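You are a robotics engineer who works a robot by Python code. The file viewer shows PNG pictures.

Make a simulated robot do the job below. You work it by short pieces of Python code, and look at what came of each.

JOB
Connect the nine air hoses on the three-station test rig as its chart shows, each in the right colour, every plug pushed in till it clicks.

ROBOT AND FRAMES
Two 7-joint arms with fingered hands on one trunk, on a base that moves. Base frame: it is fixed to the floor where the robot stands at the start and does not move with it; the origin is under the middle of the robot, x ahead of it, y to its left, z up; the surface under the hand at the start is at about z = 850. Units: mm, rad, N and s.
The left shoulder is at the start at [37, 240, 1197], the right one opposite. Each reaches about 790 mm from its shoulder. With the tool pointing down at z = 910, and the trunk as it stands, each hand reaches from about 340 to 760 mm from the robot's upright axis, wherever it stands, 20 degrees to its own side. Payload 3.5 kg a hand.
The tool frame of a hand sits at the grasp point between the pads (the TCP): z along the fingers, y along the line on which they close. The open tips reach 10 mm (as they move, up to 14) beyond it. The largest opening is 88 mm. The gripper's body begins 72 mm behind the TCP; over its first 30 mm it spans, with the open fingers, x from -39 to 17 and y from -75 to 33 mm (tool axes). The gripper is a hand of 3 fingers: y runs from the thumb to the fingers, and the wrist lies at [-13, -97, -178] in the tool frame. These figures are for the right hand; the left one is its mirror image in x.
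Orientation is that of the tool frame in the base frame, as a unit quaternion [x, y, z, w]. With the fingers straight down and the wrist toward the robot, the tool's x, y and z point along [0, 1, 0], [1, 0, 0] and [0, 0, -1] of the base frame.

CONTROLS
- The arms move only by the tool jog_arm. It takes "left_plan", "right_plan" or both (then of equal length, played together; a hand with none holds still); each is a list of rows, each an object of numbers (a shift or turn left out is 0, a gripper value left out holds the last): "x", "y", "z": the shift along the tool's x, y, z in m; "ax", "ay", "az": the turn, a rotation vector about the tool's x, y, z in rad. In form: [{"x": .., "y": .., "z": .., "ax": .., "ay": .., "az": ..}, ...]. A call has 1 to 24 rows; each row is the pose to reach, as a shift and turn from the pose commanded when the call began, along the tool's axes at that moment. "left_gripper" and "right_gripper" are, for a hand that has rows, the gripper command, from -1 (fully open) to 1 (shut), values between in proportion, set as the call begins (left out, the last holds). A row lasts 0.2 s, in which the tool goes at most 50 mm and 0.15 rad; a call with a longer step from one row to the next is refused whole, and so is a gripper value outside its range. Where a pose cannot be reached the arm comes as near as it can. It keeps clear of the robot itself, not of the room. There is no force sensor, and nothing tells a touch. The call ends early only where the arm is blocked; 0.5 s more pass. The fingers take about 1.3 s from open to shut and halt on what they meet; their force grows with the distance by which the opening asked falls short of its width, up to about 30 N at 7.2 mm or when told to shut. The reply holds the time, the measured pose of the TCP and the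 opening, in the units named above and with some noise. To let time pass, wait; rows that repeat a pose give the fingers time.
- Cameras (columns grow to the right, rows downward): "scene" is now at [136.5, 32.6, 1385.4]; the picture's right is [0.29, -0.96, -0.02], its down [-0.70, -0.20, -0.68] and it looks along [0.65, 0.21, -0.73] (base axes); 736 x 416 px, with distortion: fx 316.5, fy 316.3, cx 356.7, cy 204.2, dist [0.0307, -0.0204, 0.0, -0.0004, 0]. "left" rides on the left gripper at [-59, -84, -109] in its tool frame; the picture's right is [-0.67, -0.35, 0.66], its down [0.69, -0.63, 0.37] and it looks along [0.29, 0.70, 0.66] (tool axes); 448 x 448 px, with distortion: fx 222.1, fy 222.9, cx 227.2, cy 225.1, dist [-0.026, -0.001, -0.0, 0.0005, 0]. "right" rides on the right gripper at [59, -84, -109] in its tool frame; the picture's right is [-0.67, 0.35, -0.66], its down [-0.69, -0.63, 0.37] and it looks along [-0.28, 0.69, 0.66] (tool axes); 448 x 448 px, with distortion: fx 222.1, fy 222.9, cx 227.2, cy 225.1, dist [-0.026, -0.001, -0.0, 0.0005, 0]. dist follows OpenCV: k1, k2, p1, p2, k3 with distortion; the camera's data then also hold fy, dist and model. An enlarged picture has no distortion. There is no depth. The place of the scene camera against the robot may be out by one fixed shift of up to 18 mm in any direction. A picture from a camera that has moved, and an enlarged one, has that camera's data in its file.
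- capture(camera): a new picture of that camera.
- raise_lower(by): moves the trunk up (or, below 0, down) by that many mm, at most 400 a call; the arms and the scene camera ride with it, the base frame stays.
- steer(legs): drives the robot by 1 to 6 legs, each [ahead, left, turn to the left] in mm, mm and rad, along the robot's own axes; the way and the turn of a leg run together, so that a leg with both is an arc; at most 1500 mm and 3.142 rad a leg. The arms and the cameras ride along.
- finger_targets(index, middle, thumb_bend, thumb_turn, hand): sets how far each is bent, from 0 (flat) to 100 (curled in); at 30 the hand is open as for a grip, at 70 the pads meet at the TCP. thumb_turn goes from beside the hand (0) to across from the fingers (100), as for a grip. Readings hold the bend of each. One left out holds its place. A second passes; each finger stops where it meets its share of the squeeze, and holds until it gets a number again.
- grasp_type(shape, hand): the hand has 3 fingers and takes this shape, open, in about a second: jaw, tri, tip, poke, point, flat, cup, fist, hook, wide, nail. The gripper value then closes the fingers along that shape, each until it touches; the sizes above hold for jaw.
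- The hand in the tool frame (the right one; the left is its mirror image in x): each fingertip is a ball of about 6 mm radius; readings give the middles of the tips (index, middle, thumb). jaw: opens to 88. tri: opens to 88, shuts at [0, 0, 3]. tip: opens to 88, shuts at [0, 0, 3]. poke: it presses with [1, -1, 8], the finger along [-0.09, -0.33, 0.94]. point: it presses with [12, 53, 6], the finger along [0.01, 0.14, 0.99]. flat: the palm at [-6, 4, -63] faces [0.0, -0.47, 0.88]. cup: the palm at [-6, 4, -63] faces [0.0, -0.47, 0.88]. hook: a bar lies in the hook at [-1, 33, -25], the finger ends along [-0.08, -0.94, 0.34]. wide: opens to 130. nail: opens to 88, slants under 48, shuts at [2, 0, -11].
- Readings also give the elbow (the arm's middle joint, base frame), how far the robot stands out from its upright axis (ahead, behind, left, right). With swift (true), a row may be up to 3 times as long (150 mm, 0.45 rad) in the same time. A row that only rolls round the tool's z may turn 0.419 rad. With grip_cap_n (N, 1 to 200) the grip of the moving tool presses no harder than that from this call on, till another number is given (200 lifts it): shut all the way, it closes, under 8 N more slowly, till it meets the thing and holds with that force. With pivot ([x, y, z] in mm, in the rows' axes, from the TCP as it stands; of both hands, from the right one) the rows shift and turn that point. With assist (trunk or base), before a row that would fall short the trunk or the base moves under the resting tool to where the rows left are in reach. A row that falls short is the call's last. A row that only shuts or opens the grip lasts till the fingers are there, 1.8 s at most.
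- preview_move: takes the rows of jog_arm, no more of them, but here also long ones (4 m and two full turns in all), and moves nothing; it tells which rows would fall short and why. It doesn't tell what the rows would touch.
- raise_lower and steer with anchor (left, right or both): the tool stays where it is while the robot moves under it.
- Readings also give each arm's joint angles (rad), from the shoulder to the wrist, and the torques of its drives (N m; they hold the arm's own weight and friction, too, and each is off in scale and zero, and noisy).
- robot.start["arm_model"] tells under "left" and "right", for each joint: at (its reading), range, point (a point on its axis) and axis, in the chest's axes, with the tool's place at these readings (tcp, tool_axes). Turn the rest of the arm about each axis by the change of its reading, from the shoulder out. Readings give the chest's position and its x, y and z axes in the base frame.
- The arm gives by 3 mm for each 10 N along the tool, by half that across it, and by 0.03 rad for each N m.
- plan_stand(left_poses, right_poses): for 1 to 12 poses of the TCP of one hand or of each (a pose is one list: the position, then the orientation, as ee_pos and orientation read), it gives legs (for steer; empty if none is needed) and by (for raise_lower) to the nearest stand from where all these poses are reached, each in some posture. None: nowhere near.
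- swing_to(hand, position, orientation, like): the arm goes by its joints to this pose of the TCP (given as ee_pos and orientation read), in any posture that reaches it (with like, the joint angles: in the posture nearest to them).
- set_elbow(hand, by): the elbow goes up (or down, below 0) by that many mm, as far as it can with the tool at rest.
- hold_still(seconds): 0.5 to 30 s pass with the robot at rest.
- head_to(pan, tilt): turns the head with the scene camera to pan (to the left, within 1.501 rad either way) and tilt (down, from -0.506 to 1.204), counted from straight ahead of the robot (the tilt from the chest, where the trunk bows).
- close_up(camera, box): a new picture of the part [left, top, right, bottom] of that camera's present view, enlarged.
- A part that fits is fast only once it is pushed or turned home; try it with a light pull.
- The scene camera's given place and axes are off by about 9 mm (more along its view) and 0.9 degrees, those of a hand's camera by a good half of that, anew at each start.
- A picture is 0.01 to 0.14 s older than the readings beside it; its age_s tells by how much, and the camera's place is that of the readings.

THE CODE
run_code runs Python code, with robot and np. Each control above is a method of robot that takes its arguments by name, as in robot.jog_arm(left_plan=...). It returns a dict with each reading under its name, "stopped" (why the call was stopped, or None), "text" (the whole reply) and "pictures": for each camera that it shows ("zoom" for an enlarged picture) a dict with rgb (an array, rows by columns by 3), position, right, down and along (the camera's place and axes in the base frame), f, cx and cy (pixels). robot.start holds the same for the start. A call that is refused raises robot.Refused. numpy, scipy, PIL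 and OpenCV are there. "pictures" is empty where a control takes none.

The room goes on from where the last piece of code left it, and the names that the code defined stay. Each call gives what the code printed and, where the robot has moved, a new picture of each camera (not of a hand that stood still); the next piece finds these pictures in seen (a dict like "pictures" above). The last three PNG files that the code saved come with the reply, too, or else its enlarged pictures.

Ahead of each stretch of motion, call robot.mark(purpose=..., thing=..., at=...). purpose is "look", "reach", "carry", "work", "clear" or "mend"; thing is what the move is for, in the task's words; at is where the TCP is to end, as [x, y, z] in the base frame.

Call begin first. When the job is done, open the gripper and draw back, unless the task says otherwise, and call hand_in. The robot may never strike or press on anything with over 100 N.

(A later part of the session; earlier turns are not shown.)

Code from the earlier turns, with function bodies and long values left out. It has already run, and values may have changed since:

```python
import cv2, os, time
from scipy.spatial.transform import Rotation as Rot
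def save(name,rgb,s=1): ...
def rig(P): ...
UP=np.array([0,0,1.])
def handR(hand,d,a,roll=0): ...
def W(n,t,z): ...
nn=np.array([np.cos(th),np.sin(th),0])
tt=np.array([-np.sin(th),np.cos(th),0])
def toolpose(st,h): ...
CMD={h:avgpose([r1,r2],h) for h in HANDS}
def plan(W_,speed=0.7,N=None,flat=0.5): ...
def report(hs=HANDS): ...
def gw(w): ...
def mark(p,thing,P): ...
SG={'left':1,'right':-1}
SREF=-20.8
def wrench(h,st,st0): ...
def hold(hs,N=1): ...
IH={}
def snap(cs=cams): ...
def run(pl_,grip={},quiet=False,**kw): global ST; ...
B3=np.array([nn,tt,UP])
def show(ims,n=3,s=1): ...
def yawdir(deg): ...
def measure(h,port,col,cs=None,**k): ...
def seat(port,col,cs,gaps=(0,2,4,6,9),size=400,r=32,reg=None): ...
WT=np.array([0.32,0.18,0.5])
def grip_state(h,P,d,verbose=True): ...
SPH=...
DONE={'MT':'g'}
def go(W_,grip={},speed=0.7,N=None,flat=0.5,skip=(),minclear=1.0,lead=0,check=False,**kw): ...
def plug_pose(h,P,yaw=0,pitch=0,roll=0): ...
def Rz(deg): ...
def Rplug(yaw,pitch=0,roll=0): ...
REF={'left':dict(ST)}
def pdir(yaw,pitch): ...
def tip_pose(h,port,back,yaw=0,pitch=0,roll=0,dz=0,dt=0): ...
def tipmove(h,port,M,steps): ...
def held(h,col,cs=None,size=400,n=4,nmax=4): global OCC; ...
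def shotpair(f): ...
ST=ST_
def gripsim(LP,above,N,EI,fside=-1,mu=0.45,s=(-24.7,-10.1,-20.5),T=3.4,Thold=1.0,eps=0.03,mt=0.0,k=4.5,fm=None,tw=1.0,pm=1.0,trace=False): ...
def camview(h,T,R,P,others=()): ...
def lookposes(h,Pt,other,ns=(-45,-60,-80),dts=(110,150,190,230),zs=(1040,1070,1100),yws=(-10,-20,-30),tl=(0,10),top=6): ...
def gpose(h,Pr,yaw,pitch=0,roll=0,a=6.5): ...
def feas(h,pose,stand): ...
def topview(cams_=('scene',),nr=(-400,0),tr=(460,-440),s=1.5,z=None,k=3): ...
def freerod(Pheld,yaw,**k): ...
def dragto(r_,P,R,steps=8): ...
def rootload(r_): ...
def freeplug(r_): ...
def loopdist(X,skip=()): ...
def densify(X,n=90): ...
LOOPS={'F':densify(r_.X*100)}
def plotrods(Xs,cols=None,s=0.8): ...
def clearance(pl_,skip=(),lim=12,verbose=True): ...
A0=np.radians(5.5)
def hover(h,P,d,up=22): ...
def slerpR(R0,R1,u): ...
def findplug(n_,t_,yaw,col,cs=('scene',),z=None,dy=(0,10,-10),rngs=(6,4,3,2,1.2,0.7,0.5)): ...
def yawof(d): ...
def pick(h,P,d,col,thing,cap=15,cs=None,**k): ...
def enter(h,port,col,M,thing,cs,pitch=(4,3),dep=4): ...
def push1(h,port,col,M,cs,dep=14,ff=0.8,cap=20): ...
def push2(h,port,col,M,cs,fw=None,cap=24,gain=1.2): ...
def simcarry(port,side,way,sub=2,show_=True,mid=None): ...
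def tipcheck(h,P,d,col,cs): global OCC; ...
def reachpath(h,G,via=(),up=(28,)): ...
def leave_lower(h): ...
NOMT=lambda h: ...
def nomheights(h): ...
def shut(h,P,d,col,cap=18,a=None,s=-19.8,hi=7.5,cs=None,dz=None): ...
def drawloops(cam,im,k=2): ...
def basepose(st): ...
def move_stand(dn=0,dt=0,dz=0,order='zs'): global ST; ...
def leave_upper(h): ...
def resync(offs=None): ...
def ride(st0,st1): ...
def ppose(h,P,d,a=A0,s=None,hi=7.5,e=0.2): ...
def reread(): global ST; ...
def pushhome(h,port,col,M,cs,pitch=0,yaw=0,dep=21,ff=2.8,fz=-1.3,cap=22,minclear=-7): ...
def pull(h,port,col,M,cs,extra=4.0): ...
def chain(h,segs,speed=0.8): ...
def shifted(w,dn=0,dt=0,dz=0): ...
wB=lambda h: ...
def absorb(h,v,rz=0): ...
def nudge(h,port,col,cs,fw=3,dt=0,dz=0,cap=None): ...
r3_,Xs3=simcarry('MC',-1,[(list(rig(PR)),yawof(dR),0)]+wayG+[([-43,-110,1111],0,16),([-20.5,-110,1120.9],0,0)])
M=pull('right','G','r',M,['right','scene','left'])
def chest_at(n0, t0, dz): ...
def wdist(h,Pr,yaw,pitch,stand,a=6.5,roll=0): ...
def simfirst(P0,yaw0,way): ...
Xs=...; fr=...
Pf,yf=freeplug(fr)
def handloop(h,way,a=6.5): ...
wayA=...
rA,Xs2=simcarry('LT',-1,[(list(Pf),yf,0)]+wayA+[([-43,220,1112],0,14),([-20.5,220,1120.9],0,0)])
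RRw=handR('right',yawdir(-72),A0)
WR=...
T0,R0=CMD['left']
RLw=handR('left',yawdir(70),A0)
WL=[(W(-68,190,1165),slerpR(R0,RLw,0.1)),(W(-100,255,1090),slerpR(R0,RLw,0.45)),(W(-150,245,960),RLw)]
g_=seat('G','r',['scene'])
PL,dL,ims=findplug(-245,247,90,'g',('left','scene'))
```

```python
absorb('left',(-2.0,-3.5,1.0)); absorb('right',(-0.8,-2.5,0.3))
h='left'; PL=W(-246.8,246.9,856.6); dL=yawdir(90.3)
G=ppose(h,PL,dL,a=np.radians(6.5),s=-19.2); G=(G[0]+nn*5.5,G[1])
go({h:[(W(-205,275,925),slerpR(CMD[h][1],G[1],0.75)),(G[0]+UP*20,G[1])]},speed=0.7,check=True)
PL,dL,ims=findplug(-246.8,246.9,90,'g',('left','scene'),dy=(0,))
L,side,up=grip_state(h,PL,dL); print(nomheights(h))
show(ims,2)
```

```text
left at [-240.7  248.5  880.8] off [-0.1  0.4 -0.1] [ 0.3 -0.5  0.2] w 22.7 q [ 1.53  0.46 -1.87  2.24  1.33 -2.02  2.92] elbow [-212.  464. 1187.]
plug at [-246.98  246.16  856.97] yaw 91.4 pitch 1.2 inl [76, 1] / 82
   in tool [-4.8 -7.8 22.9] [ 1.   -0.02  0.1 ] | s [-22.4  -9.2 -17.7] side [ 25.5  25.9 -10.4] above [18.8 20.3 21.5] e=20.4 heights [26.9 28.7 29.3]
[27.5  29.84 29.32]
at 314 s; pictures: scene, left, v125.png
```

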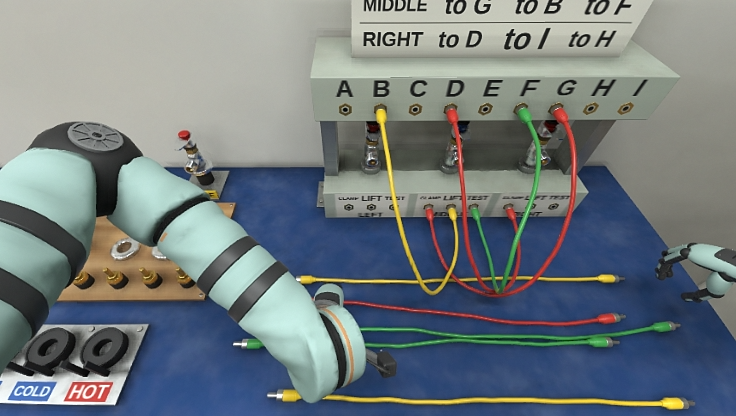

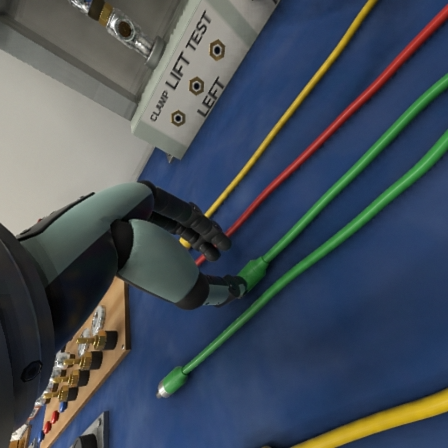

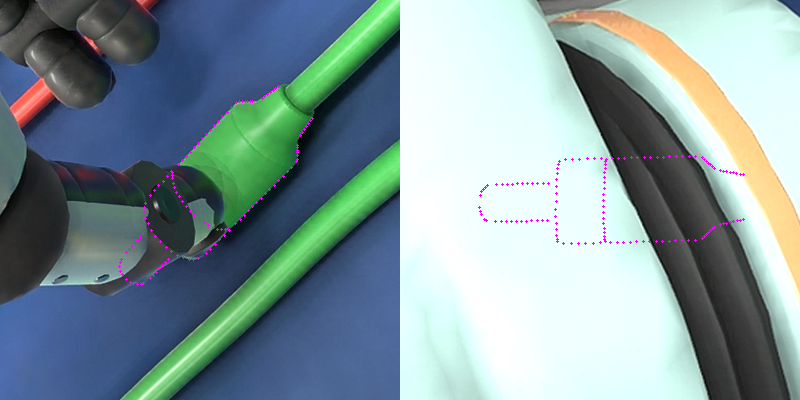

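```python
h='left'; T0,R0=CMD[h]
T1=T0-nn*1.8-dL*1.3-UP*19.9
go({h:[(T0-nn*1.8-dL*1.3-UP*8,R0),(T1,R0)]},N=4,flat=0.5)
PL,dL,L,side,ims=tipcheck(h,PL,dL,'g',[h]); print(nomheights(h))
show(ims,1)
```

```text
left at [-242.7  246.8  864. ] off [-0.4  0.   3.1] [ 0.3 -0.2 -0.1] w 23.3 q [ 1.49  0.44 -1.89  2.2   1.28 -2.    2.91] elbow [-212.  463. 1173.]
plug at [-246.71  246.26  857.06] yaw 91.0 pitch 1.0 inl [54] / 55
   in tool [-1.1 -4.4  6.8] [ 0.99 -0.01  0.1 ] | s [-24.3 -11.1 -19.1] side [ 22.   22.4 -13.4] above [2.4 3.9 4.9] e=3.9 heights [10.4 12.1 12.8]
[10.65 12.99 12.57]
at 315 s; pictures: scene, left, v126.png
```

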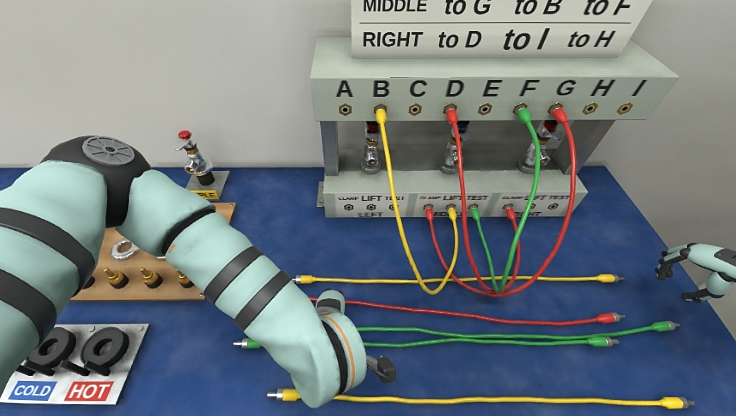

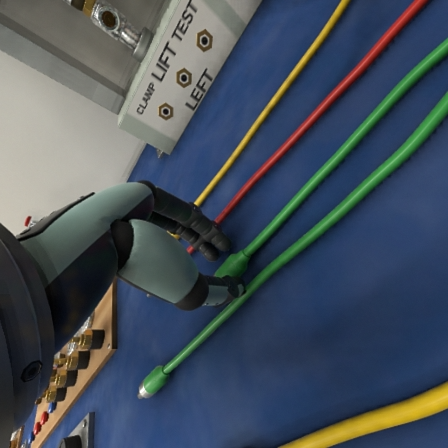

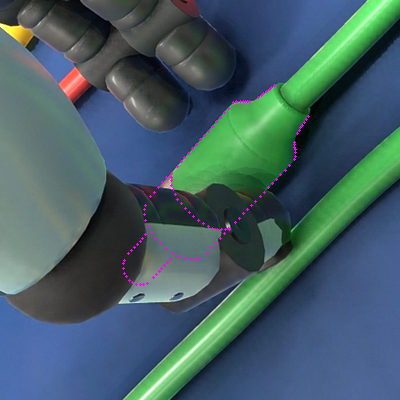

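```python
h='left'; T0,R0=CMD[h]
run({h:(np.array([T0+UP*3+nn*1.5,T0+UP*2.5+nn*4.5,T0+nn*4.5]),np.array([R0]*3))})
PL,dL,L,side,ims=tipcheck(h,PL+nn*3,dL,'g',[h]); print(nomheights(h))
show(ims,1)
```

```text
left at [-237.7  247.   860.7] off [ 0.1  0.2 -0.2] [ 0.3 -0.3  0.2] w 22.6 q [ 1.49  0.44 -1.89  2.18  1.27 -1.99  2.89] elbow [-213.  459. 1171.]
plug at [-243.83  246.45  856.96] yaw 89.6 pitch 0.9 inl [41] / 42
   in tool [-1.3 -6.9  3.8] [0.99 0.01 0.1 ] | s [-22.9 -10.  -20.4] side [ 23.6  24.7 -11.9] above [-1.   1.1  1.2] e=0.5 heights [7.  9.3 9. ]
[7.37 9.72 9.25]
at 316 s; pictures: scene, left, v127.png
```

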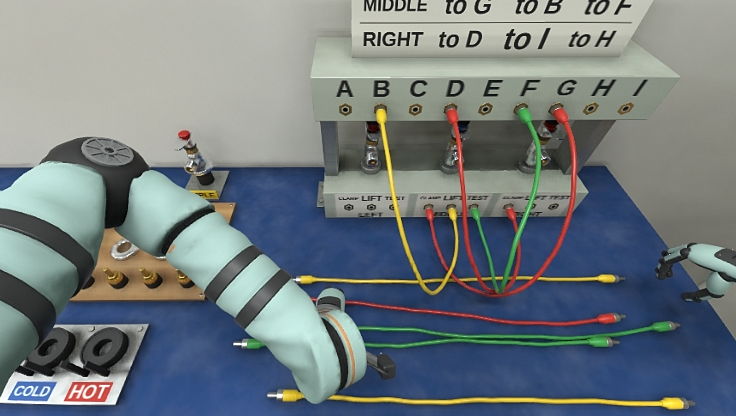

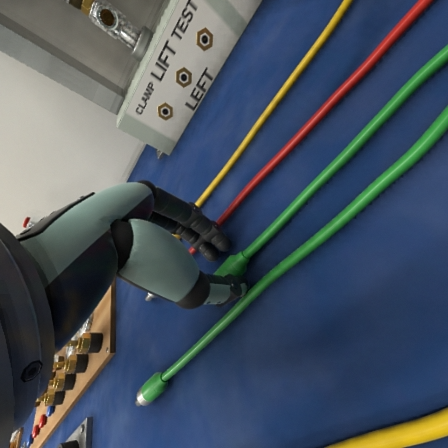

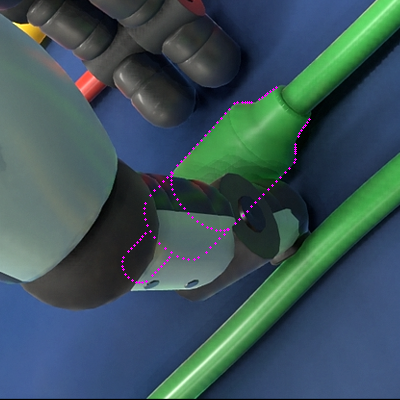

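```python
h='left'
run(hold([h],2),grip={h:1},grip_cap_n=17)
IH[h]=(np.array([-1.3,-2,3.8]),np.array([0.995,0,0.1]))
O,d,ims=held(h,'g',[h],n=4); print(ST[h+'_fingertips'],nomheights(h))
wp=[plug_pose(h,W(-226,256,893),80,6),plug_pose(h,W(-150,240,922),44,12,5),plug_pose(h,W(-86,180,900),14,8,12),tip_pose(h,'LT',12,0,4,14)]
Ps,Rs=chain(h,[wp,[tip_pose(h,'LT',-20,0,0,14)]]); print(clearance({h:(Ps,Rs)},('LT',)))
show(ims,1)
```

```text
left at [-238.   246.8  860.6] off [-0.2 -0.  -0.3] [ 0.3 -0.3  0. ] w 8.1 q [ 1.48  0.44 -1.89  2.19  1.27 -1.99  2.89] elbow [-213.  459. 1171.]
   fit 33.8 of 35; next other pose [(33.0, array([ 1.6,  0.1, -1.9]))]
left holds at [-238.74  247.26  856.46] yaw 93.1 pitch 5.7 inl {'left': 35} w 8.1
   in tool [-0.8 -1.7  4.5] [ 1.   -0.05  0.02] | s [-24.4 -12.1 -21.1] side [ 10.7  13.3 -10.9] above [0.5 1.4 3.3] e=2.0 heights [ 7.6  9.8 10.4]
[[-3.9, 9.1, 3.9], [8.6, 11.2, 3.2], [-1.5, -12.6, 1.2]] [7.27 9.62 9.15]
10 rows every row is in reach
left fingertips at the last pose, as now bent (base frame): [[562.0, 351.0, 889.0], [575.0, 355.0, 891.0], [558.0, 373.0, 886.0]]
   clearance: [(0.7, ('left', 'thumbbase', 'base'), 10), (1.1, ('left', 'tip', 'base'), 10), (1.6, ('left', 'pip', 'base'), 10), (5.1, ('left', 'ring', 'spout0'), 10), (5.4, ('left', 'wrist', 'pillarL'), 10), (6.3, ('left', 'thumbip', 'base'), 10)]
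0.6600520522958426
at 317 s; pictures: scene, left, v128.png
```

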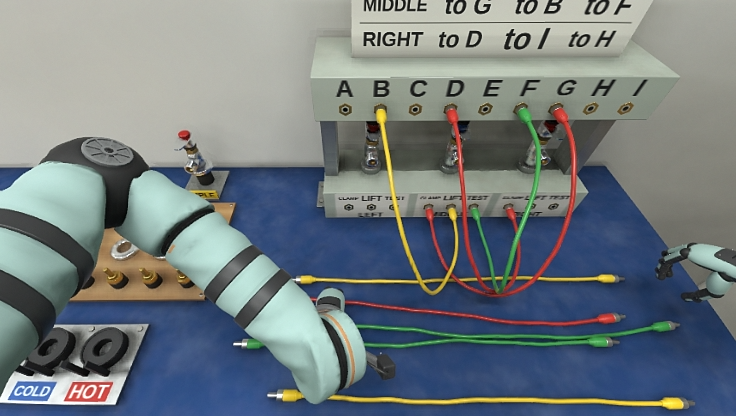

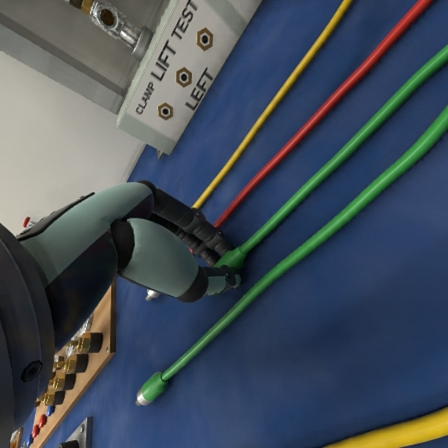

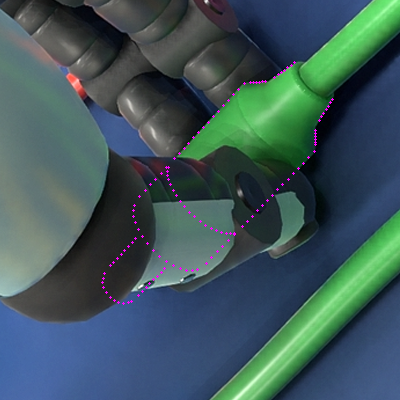

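```python
h='left'; IH[h]=(np.array([-1.0,-1.7,4.0]),np.array([0.995,0,0.1]))
wp=[plug_pose(h,W(-224,256,893),80,6),plug_pose(h,W(-150,240,922),44,12,5),plug_pose(h,W(-86,180,900),14,8,12),tip_pose(h,'LT',12,0,4,14)]
mark('carry','green hose plug to LEFT TEST',wp[-1][0])
go({h:wp},speed=0.85)
M=measure(h,'LT','g',[h,'scene'],n=8); print(ST[h+'_fingertips'])
show(M['ims'],len(M['ims']))
```

```text
left at [-45.8 121.7 888.2] off [1.4 0.3 1.4] [ 0.4 -0.5  0.5] w 7.1 q [ 1.64  0.41 -2.01  1.23  0.16  0.34  1.11] elbow [-206.  445. 1212.]
   fit 59.2 of 91; next other pose [(48.9, array([0.4, 1.2, 0.9]))]
left holds at [-47.9  123.97 882.38] yaw -14.6 pitch -4.2 inl {'left': 32, 'scene': 33} w 7.1
   in tool [-2.8 -2.9  5. ] [0.93 0.22 0.3 ] | s [-26.1  -7.7 -22.8] side [12.5 11.2 -9.7] above [0.3 6.  3.3] e=2.9 heights [36.4 40.3 34.8]
   LT tip [-13.63  -6.93  -5.12] collar [-27.82  -3.25  -4.04] | tcp off [1.06 1.06 1.51]
[[-10.4, 8.1, 3.1], [8.6, 11.2, 3.2], [-1.5, -12.6, 1.2]]
at 321 s; pictures: scene, left, v129.png
```

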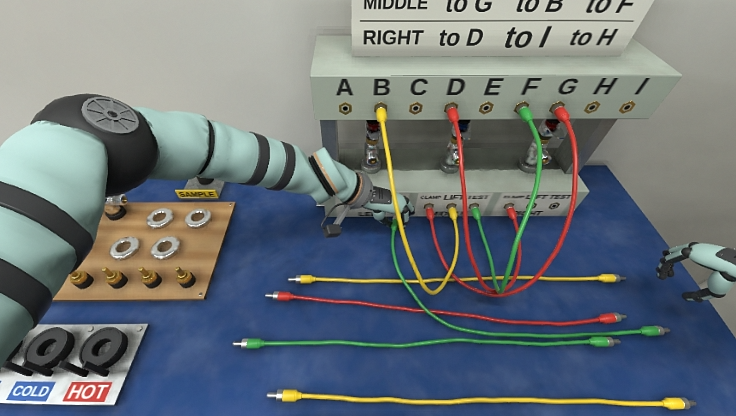

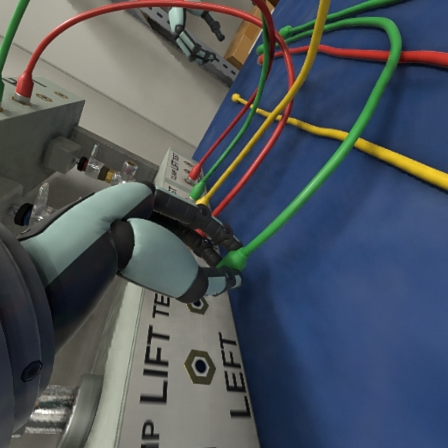

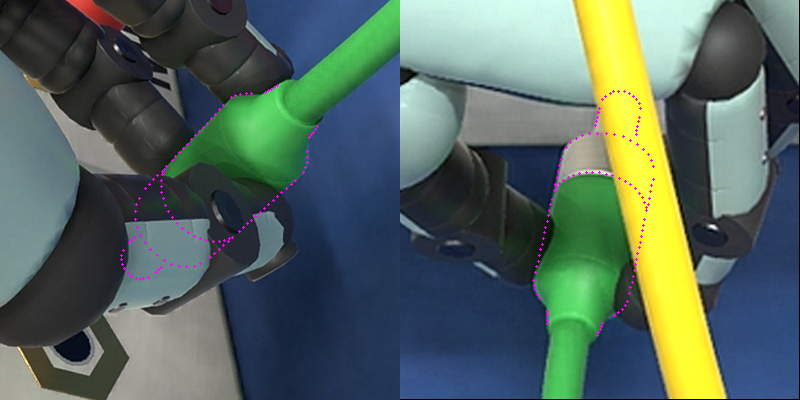

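```python
h='left'
mark('work','green hose plug into LEFT TEST',tipmove(h,'LT',M,[(15,0,0)])[0][0]); REF[h]=dict(ST)
go({h:tipmove(h,'LT',M,[(-6,-2,1)])},N=4,flat=0.5)
M=measure(h,'LT','g',[h,'scene'],n=8); print(ST[h+'_fingertips'])
show(M['ims'],len(M['ims']))
```

```text
left at [-39.7 121.9 890.7] off [1.3 0.8 1.8] [ 0.  -0.4  0.1] w 7.4 q [ 1.57  0.48 -1.89  1.4   0.26 -0.09  1.18] elbow [-208.  467. 1200.]
   fit 60.0 of 89; next other pose [(49.6, array([-1. ,  3.4,  1.9]))]
left holds at [-40.51 122.5  883.96] yaw 16.5 pitch -0.5 inl {'left': 27, 'scene': 36} w 7.4
   in tool [-1.8 -1.9  5.2] [ 0.96 -0.11  0.25] | s [-28.1 -11.8 -20.3] side [  9.3  12.9 -10.6] above [0.4 4.3 4.3] e=3.0 heights [37.9 42.5 36. ]
   LT tip [-6.48 10.6  -1.26] collar [-20.57   6.42  -1.12] | tcp off [0.86 1.08 0.88]
[[-7.7, 8.1, 3.1], [9.3, 9.8, 3.3], [-1.5, -12.6, 1.2]]
at 323 s; pictures: scene, left, v130.png
```

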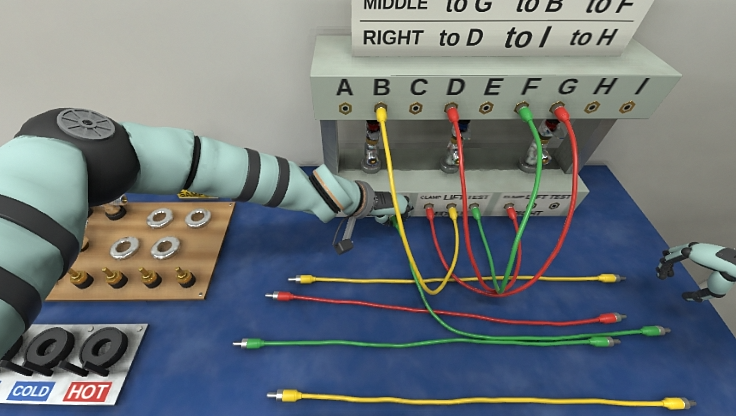

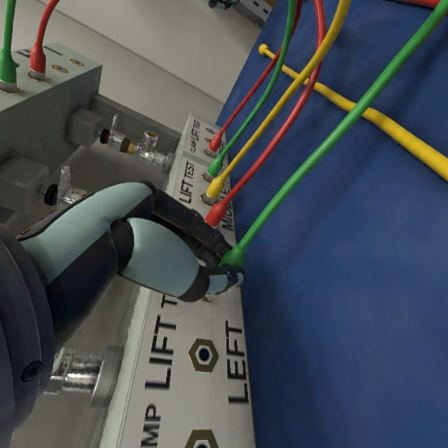

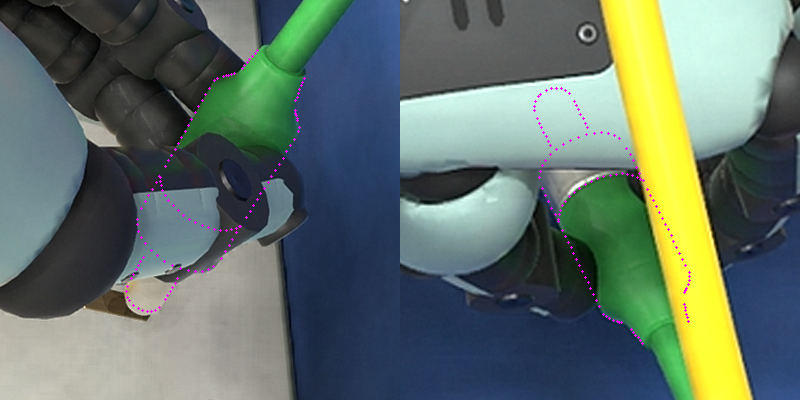

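```python
h='left'
go({h:tipmove(h,'LT',M,[(-4.5,6,1.5)])},N=3,flat=0.5)
M=measure(h,'LT','g',[h,'scene'],n=8); print(ST[h+'_fingertips'])
show(M['ims'],len(M['ims']))
```

```text
left at [-39.5 118.2 889.7] off [1.  1.5 0.8] [ 0.2 -0.2  0.2] w 7.2 q [ 1.59  0.45 -1.92  1.31  0.15  0.15  1.06] elbow [-208.  455. 1203.]
   fit 53.6 of 81; next other pose [(50.2, array([-0.5,  3.5,  2.6]))]
left holds at [-39.93 118.37 884.11] yaw 6.2 pitch 0.4 inl {'left': 32, 'scene': 27} w 7.2
   in tool [-1.6 -1.9  5. ] [ 0.96 -0.12  0.26] | s [-24.3 -13.  -20. ] side [11.5 10.8 -9.5] above [0.7 5.4 3.9] e=3.2 heights [39.  43.3 36.1]
   LT tip [-4.64  0.2  -0.56] collar [-19.26  -1.38  -0.65] | tcp off [0.59 1.13 0.78]
[[-3.4, 9.9, 3.4], [8.6, 7.7, 1.9], [-1.0, -11.5, 1.5]]
at 324 s; pictures: scene, left, v131.png
```

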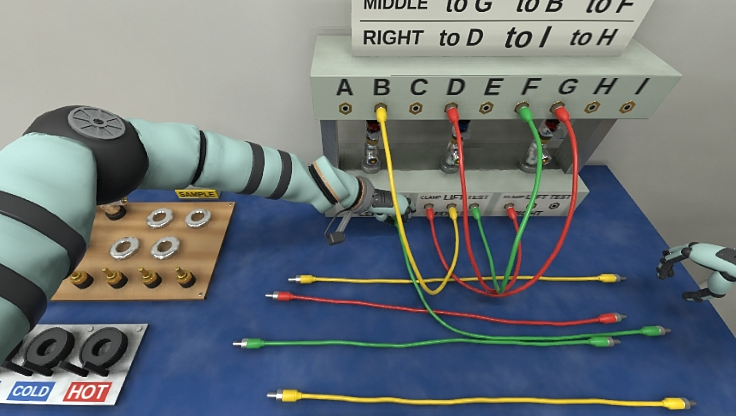

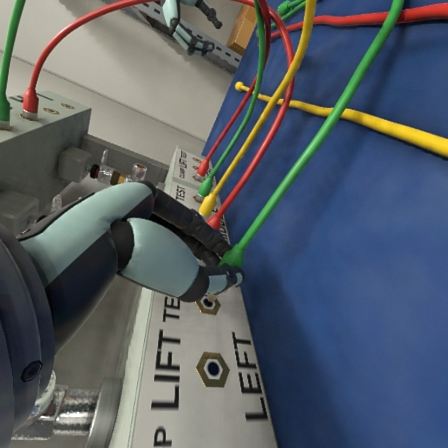

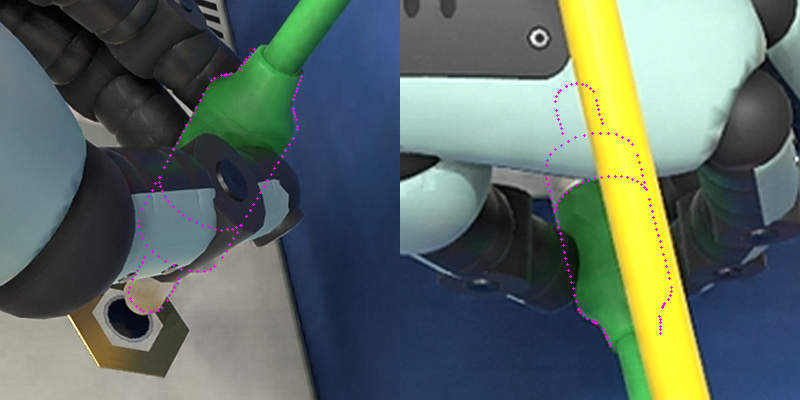

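```python
h='left'; REF[h]=dict(ST)
go({h:tipmove(h,'LT',M,[(-2,5,0.5,0.2),(5,4,0.5,0.2)])},N=3,flat=0.5)
M=measure(h,'LT','g',[h,'scene'],n=8); print(wrench(h,ST,REF[h])[0].round(1),ST[h+'_fingertips'])
show(M['ims'],len(M['ims']))
```

```text
left at [-35.  117.6 891.8] off [-4.  -0.3  2.2] [ 0.2 -0.2  0. ] w 6.7 q [ 1.6   0.42 -1.94  1.24  0.12  0.24  1.03] elbow [-212.  450. 1201.]
   fit 57.2 of 90; next other pose [(48.3, array([ 0.3, -2.6, -1.2]))]
left holds at [-35.47 117.96 884.54] yaw 4.1 pitch 1.8 inl {'left': 32, 'scene': 30} w 6.7
   in tool [-2.  -1.6  5.1] [ 0.96 -0.11  0.24] | s [-23.9 -12.4 -20. ] side [11.3 10.5 -9.5] above [1.  5.4 1.8] e=2.2 heights [39.5 43.8 34.5]
   LT tip [-0.08 -1.51  0.76] collar [-14.73  -2.56   0.3 ] | tcp off [-4.11 -0.18  0.67]
[-10.1   2.1   1.6] [[-3.4, 9.9, 3.4], [8.6, 7.7, 1.9], [-1.9, -11.2, 3.6]]
at 325 s; pictures: scene, left, v132.png
```

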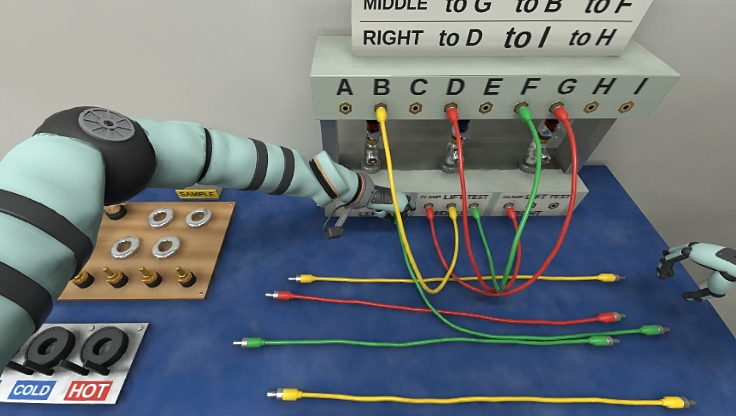

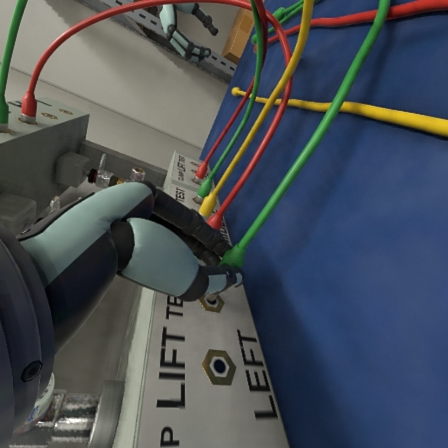

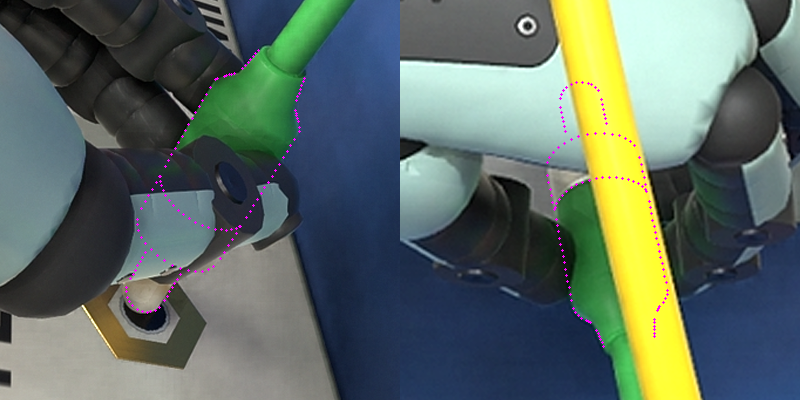

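```python
h='left'; T0,R0=CMD[h]
run({h:(np.array([T0-nn*4.5+tt*0.8-UP*0.3,T0-nn*4.5+tt*2.2-UP*0.6,T0-nn*2+tt*2.5-UP*0.8,T0+nn*1+tt*2.7-UP*0.9]),np.array([R0]*4))})
M=measure(h,'LT','g',[h,'scene'],n=8); print(wrench(h,ST,REF[h])[0].round(1),ST[h+'_fingertips'])
show(M['ims'],len(M['ims']))
```

```text
left at [-33.6 120.6 891.2] off [-3.6  0.   2.5] [ 0.2 -0.1 -0.1] w 7.0 q [ 1.59  0.43 -1.94  1.23  0.12  0.26  1.03] elbow [-209.  450. 1202.]
   fit 64.2 of 98; next other pose [(59.6, array([ 0.1, -1.2, -0.5]))]
left holds at [-35.31 120.05 884.87] yaw 1.1 pitch 2.0 inl {'left': 37, 'scene': 34} w 7.0
   in tool [-2.4 -1.5  4.9] [ 0.97 -0.06  0.25] | s [-22.9 -12.1 -19.5] side [11.3 11.6 -9.9] above [1.  4.3 3.5] e=2.8 heights [39.7 43.3 36.5]
   LT tip [ 0.16 -1.26  1.2 ] collar [-14.53  -1.54   0.69] | tcp off [-4.54 -0.66  1.75]
[-14.6   1.8   2.6] [[-3.4, 9.9, 3.4], [7.9, 9.5, 2.9], [-0.9, -11.5, 1.9]]
at 326 s; pictures: scene, v133.png
```

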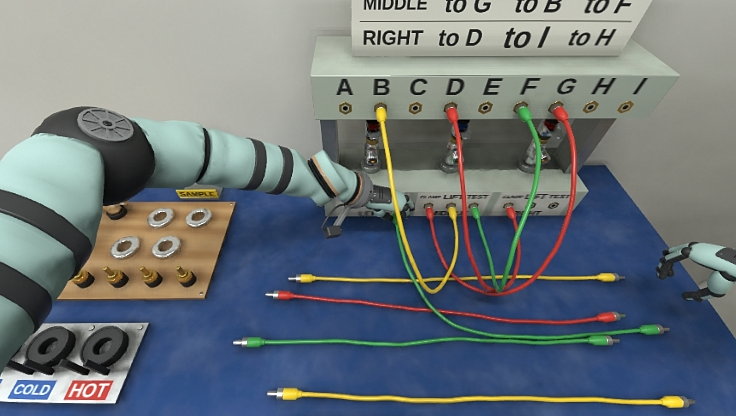

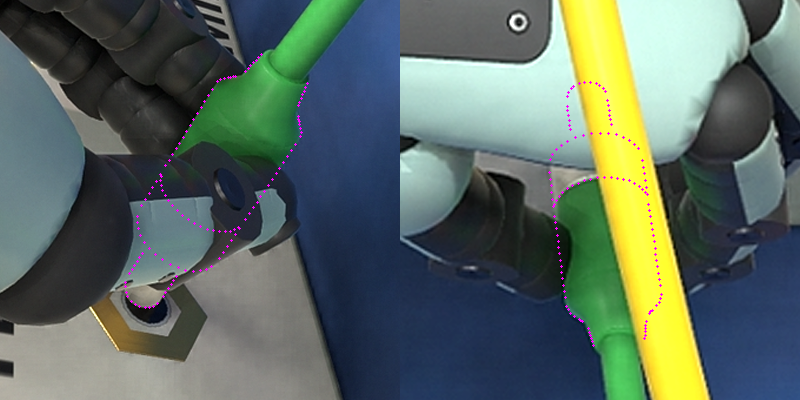

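```python
h='left'; T0,R0=CMD[h]
run({h:(np.array([T0-nn*6,T0-nn*9.5+tt*0.5-UP*0.3]),np.array([R0]*2))})
M=measure(h,'LT','g',[h,'scene'],n=8); print(wrench(h,ST,REF[h])[0].round(1),ST[h+'_fingertips'])
show(M['ims'],len(M['ims']))
```

```text
left at [-38.3 122.3 889.7] off [1.2 1.2 1.3] [ 0.2 -0.3  0.1] w 7.2 q [ 1.59  0.45 -1.93  1.29  0.13  0.21  1.03] elbow [-207.  457. 1201.]
   fit 53.7 of 88; next other pose [(50.9, array([0.4, 1.4, 1.1]))]
left holds at [-36.89 121.7  884.33] yaw -7.9 pitch 2.1 inl {'left': 34, 'scene': 24} w 7.2
   in tool [ 0.2 -1.7  4.7] [0.95 0.09 0.29] | s [-23.6 -12.5 -19.6] side [ 11.9  12.2 -10.2] above [0.5 3.9 3.2] e=2.5 heights [38.2 41.9 36.2]
   LT tip [-1.75 -5.17  0.7 ] collar [-16.3   -3.15   0.18] | tcp off [0.91 0.13 0.64]
[-0.1 -0.2 -0.1] [[-3.4, 9.9, 3.4], [8.1, 11.3, 3.4], [3.3, -11.7, 2.0]]
at 327 s; pictures: scene, left, v134.png
```

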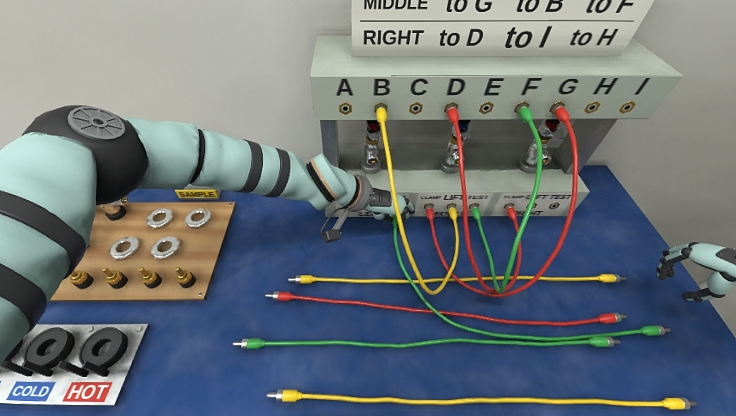

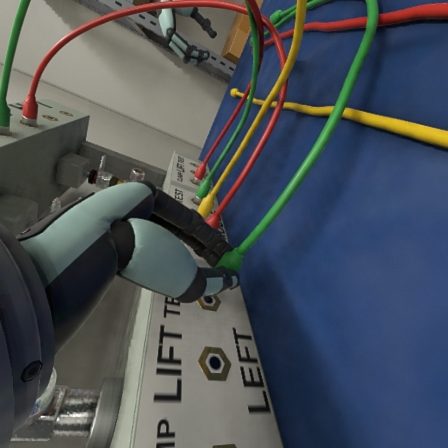

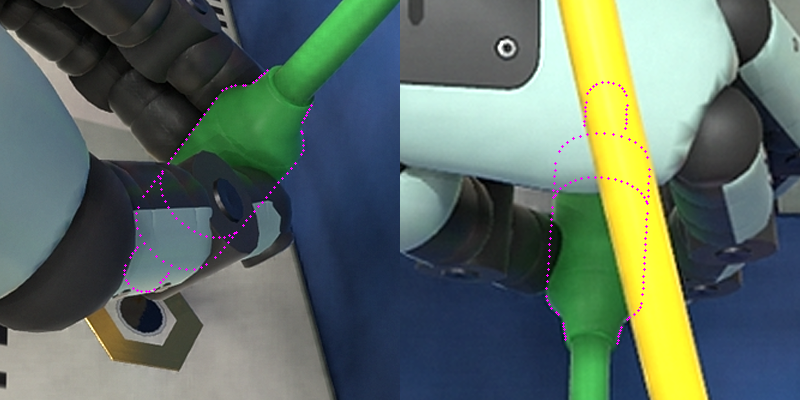

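```python
h='left'
w=tipmove(h,'LT',M,[(-3.5,-7,2,-0.3),(-3.5,-6,2,-0.6),(-0.5,-6,2,-0.9)])
w=[(T+tt*0.5,R) for T,R in w]
go({h:w},N=4,flat=0.7)
M=measure(h,'LT','g',[h,'scene'],n=8); print(wrench(h,ST,REF[h])[0].round(1),ST[h+'_fingertips'])
show(M['ims'],len(M['ims']))
```

```text
left at [-38.4 126.3 889.4] off [-0.   0.8  2.6] [ 0.4 -0.3  0.2] w 7.7 q [ 1.59  0.47 -1.92  1.31  0.14  0.16  1.05] elbow [-208.  458. 1204.]
   fit 62.3 of 95; next other pose [(44.7, array([-0.6, -3. , -2. ]))]
left holds at [-37.64 126.53 883.55] yaw -5.8 pitch 2.9 inl {'left': 33, 'scene': 33} w 7.7
   in tool [ 0.5 -1.4  5.2] [0.96 0.09 0.27] | s [-24.  -11.8 -20. ] side [ 11.6  11.8 -10.5] above [1.  4.3 3.6] e=2.9 heights [37.7 41.6 35.7]
   LT tip [-2.37  0.97  0.48] collar [-16.98   2.45  -0.28] | tcp off [-1.34  0.86  1.7 ]
[-1.2  1.2  1.2] [[-3.4, 9.9, 3.4], [9.2, 11.3, 3.5], [3.3, -11.7, 2.0]]
at 328 s; pictures: scene, left, v135.png
```

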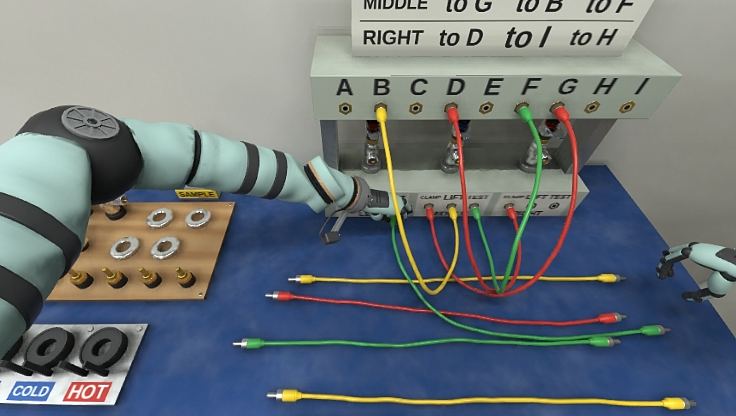

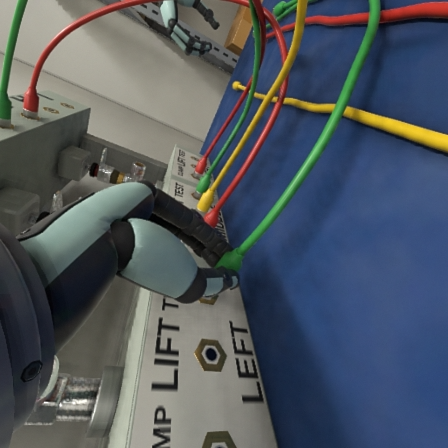

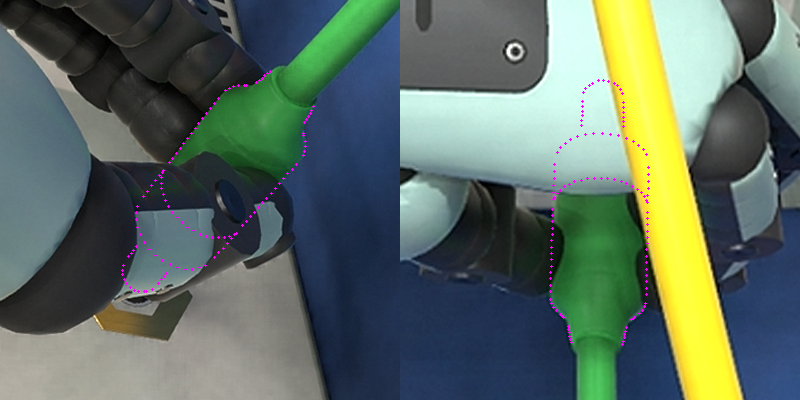

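```python
h='left'; T0,R0=CMD[h]; REF[h]=dict(ST)
run({h:(np.array([T0+nn*1.5-tt*0.3-UP*0.8,T0+nn*4.5-tt*0.3-UP*0.9,T0+nn*7.5-tt*0.6-UP*1.0]),np.array([R0]*3))})
M=measure(h,'LT','g',[h,'scene'],n=8); print(wrench(h,ST,REF[h])[0].round(1),ST[h+'_fingertips'])
show(M['ims'],len(M['ims']))
```

```text
left at [-33.1 125.9 888. ] off [-2.2  0.9  2.2] [ 0.5 -0.1  0. ] w 7.6 q [ 1.58  0.44 -1.93  1.26  0.13  0.2   1.04] elbow [-211.  456. 1202.]
   fit 64.8 of 107; next other pose [(55.3, array([0.2, 3.9, 2.5]))]
left holds at [-31.9  125.01 882.06] yaw -6.9 pitch 3.6 inl {'left': 32, 'scene': 41} w 7.6
   in tool [-0.4 -1.2  5.4] [0.96 0.11 0.26] | s [-23.  -10.7 -20.6] side [ 11.3  11.3 -10.2] above [1.5 4.7 3.1] e=2.8 heights [36.6 40.5 33.8]
   LT tip [ 3.28 -1.22 -0.62] collar [-11.29   0.53  -1.54] | tcp off [-2.25  0.25  1.6 ]
[-4.1 -3.1  1. ] [[-3.4, 9.9, 3.4], [9.2, 11.3, 3.5], [1.8, -11.2, 2.5]]
at 329 s; pictures: scene, left, v136.png
```

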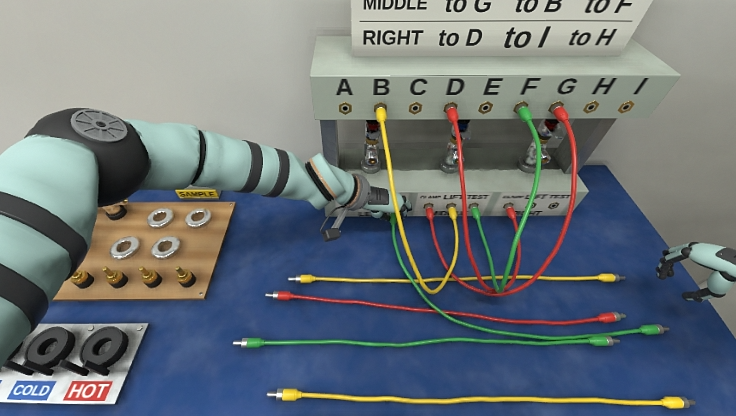

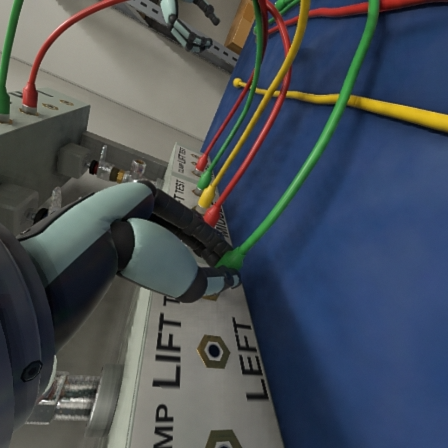

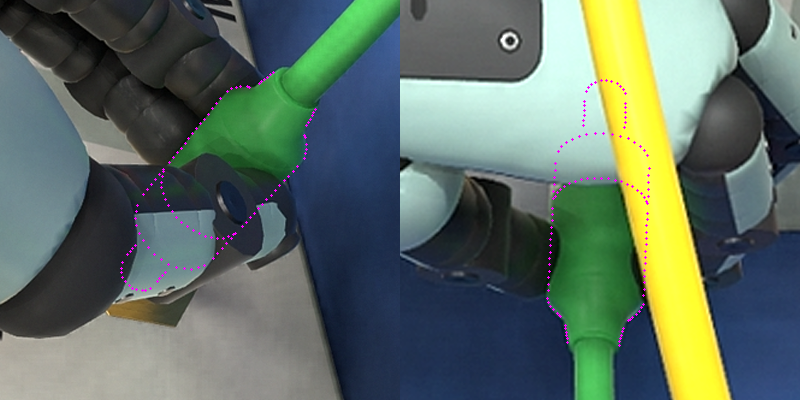

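```python
import inspect
snap()
M=measure('left','LT','g',['left','scene'],n=6)
print(wrench('left',ST,REF['left']))
report()
save('scene.png',seen['scene']['rgb'],2)
show(M['ims']+[cv2.resize(seen['left']['rgb'],(400,400))],3)
```

```text
   fit 63.8 of 97; next other pose [(42.6, array([-1. , -4.2, -2.9]))]
left holds at [-32.   125.15 882.13] yaw -6.1 pitch 4.0 inl {'left': 34, 'scene': 35} w 7.6
   in tool [-0.5 -1.3  5.3] [0.96 0.1  0.25] | s [-23.  -10.7 -20.3] side [ 11.4  11.5 -10.1] above [1.4 4.5 3. ] e=2.7 heights [36.6 40.6 33.8]
   LT tip [ 3.21 -0.64 -0.29] collar [-11.37   0.93  -1.32] | tcp off [-2.26  0.26  1.6 ]
(array([-4.06, -3.15,  0.96]), array([ 0.49,  0.19, -0.09]))
left at [-33.1 125.9 888. ] off [-2.2  0.9  2.2] [ 0.5 -0.1  0. ] w 7.6 q [ 1.58  0.44 -1.93  1.26  0.13  0.2   1.04] elbow [-211.  456. 1202.]
right at [-207.3 -303.2  935.1] off [-0.2  0.7 -1.3] [0.3 0.2 0.6] w 26.1 q [ 0.23  2.01 -0.89  1.94  2.4  -0.16 -0.72] elbow [-510. -317. 1318.]
at 329 s; pictures: scene.png, v137.png
```

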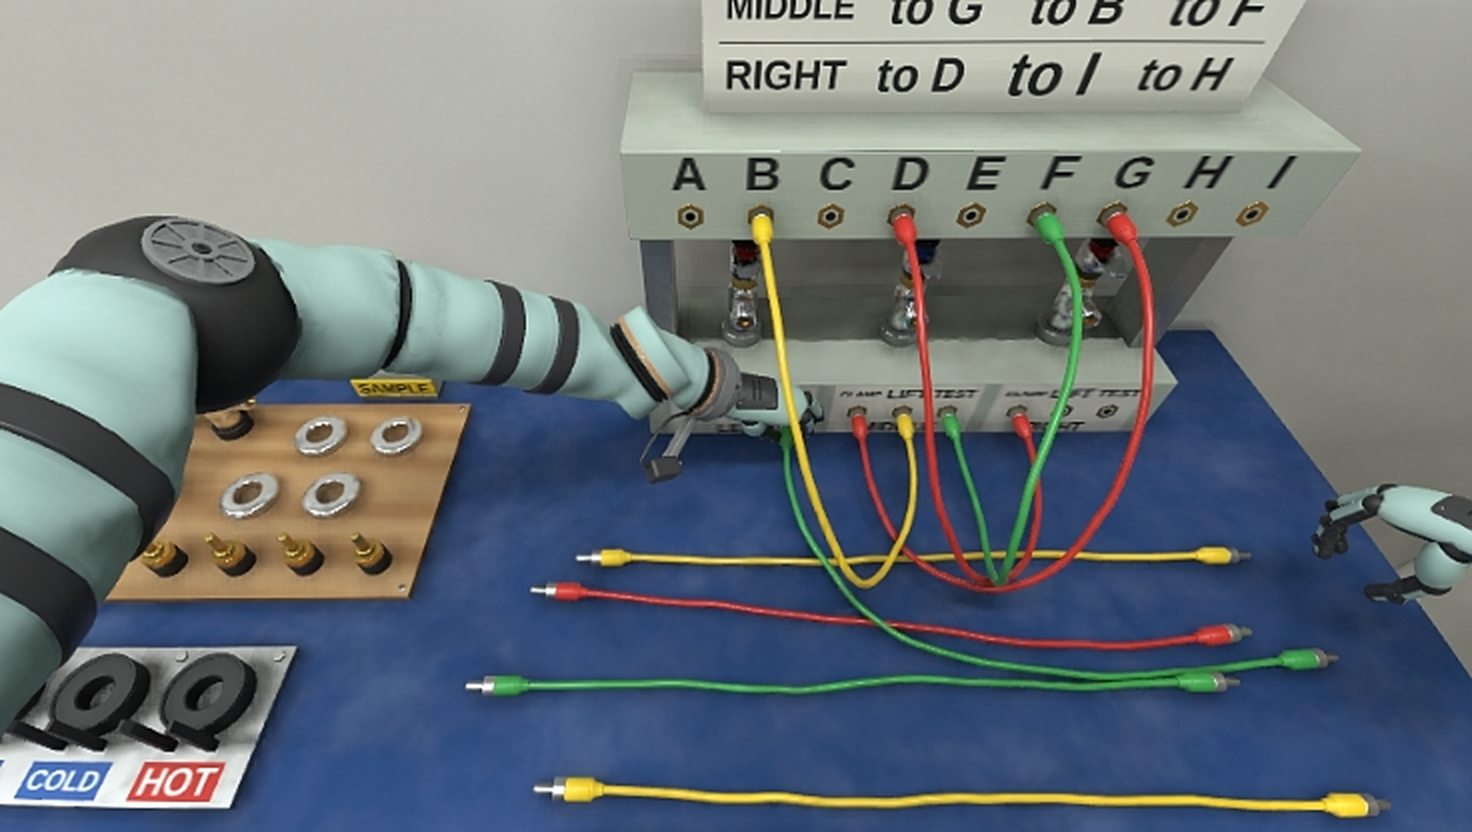

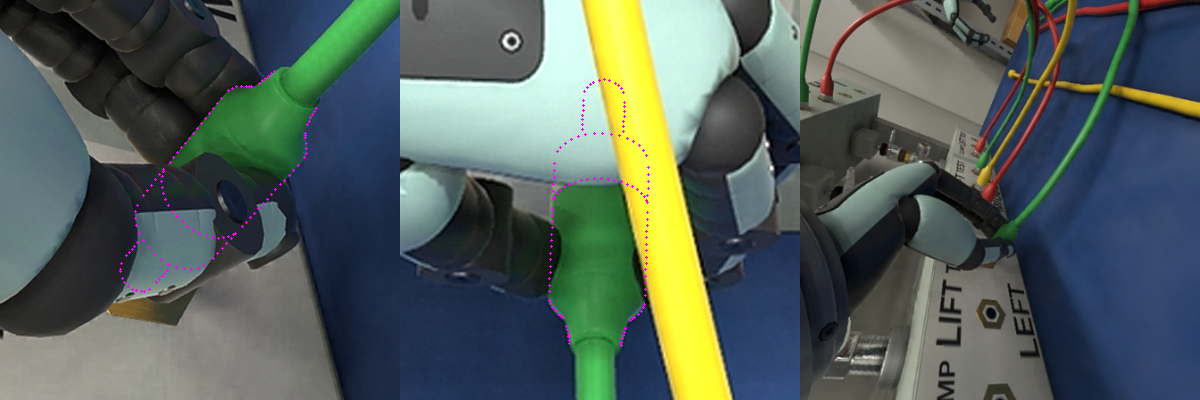

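```python
h='left'; cs=['left','scene']
mark('work','green hose plug into LEFT TEST port',tipmove(h,'LT',M,[(15,0,0)])[0][0])
w=tipmove(h,'LT',M,[(6,-1,1.5),(14,0,0.5)])
w[0]=(w[0][0]+tt*0.3-UP*0.3,w[0][1]); w[1]=(w[1][0]+tt*1.2-UP*0.8,w[1][1])
go({h:w},N=4,flat=0.5,skip=('LT',),minclear=-6,grip={h:1},grip_cap_n=18)
M=measure(h,'LT','g',cs,n=6); print(wrench(h,ST,REF[h]))
show(M['ims']+[cv2.resize(seen['left']['rgb'],(400,400))],3)
```

```text
clearance: [(3.5, ('left', 'tip', 'base'), 4), (8.3, ('left', 'pip', 'base'), 4)]
left at [-21.5 122.4 890.4] off [-1.5 -0.5  2.8] [ 0.1 -0.5 -0.1] w 8.1 q [ 1.61  0.42 -1.96  1.23  0.21  0.17  1.13] elbow [-207.  446. 1208.]
   fit 68.7 of 111; next other pose [(46.2, array([0.3, 5.2, 3.6]))]
left holds at [-25.82 123.09 884.42] yaw -1.7 pitch 1.0 inl {'left': 39, 'scene': 38} w 8.1
   in tool [-4.9 -1.9  4.7] [0.96 0.13 0.26] | s [-21.6  -5.8 -17.9] side [10.9 11.2 -9.4] above [0.4 5.2 2.7] e=2.4 heights [38.  43.1 36. ]
   LT tip [9.66 0.02 0.16] collar [-5.03  0.46 -0.1 ] | tcp off [-2.1   0.12  2.92]
(array([-3.18, -3.47,  1.86]), array([0.39, 0.08, 0.  ]))
at 330 s; pictures: scene, left, v138.png
```

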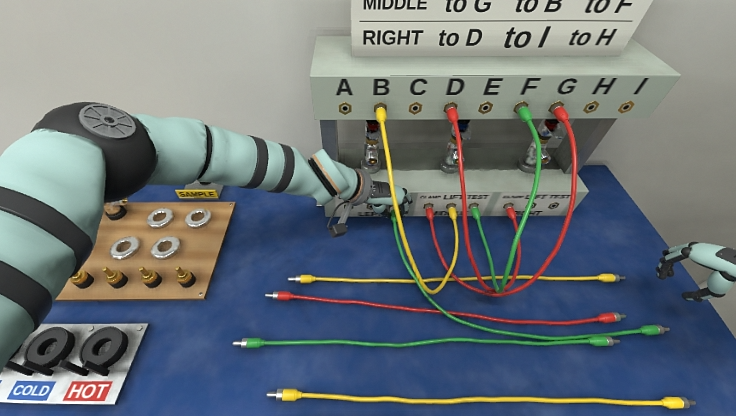

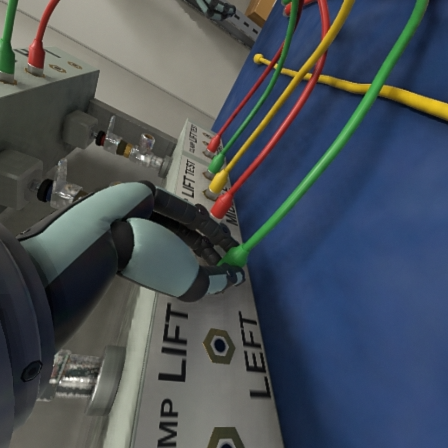

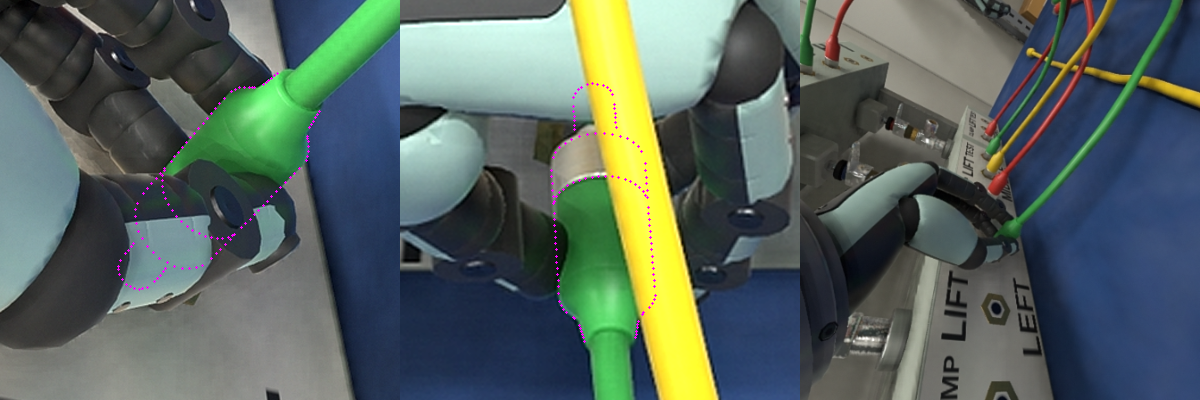

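```python
h='left'; P=M['O']+M['d']*SREF; d=pdir(-1,0.5)
R=handR(h,d,np.radians(8),-SG[h]*np.radians(13)); tp=NOMT(h)@R.T
upv=-R[:,2]+d*(d@R[:,2]); upv/=np.linalg.norm(upv)
T=P+d*(-19.8-SREF)+upv*0.0-WT@tp
print(rig(T),rig(CMD[h][0]),rig(toolpose(ST,h)[0]),np.degrees(Rot.from_matrix(R@CMD[h][1].T).as_rotvec()@B3.T))
print(NOMT(h),WT,np.array(ST['left_fingertips']))
pl_=plan({h:[(T-UP*1.5,R)]},N=3); print(clearance(pl_,('LT',)))
```

```text
[-25.31 122.99 887.37] [-20.05 122.9  887.55] [-21.53 122.42 890.4 ] [ 1.19  5.03 -8.17]
[[ -5.2  10.    3.7]
 [  9.6  10.    3.1]
 [  0.  -11.5   2.3]] [0.32 0.18 0.5 ] [[ -7.1   8.8   4.1]
 [  9.2  11.3   3.5]
 [ -0.2 -10.8   2.8]]
   clearance: [(5.7, ('left', 'tip', 'base'), 1), (9.8, ('left', 'pip', 'base'), 1)]
5.720222707214473
at 330 s; pictures: none, as the robot has not moved
```

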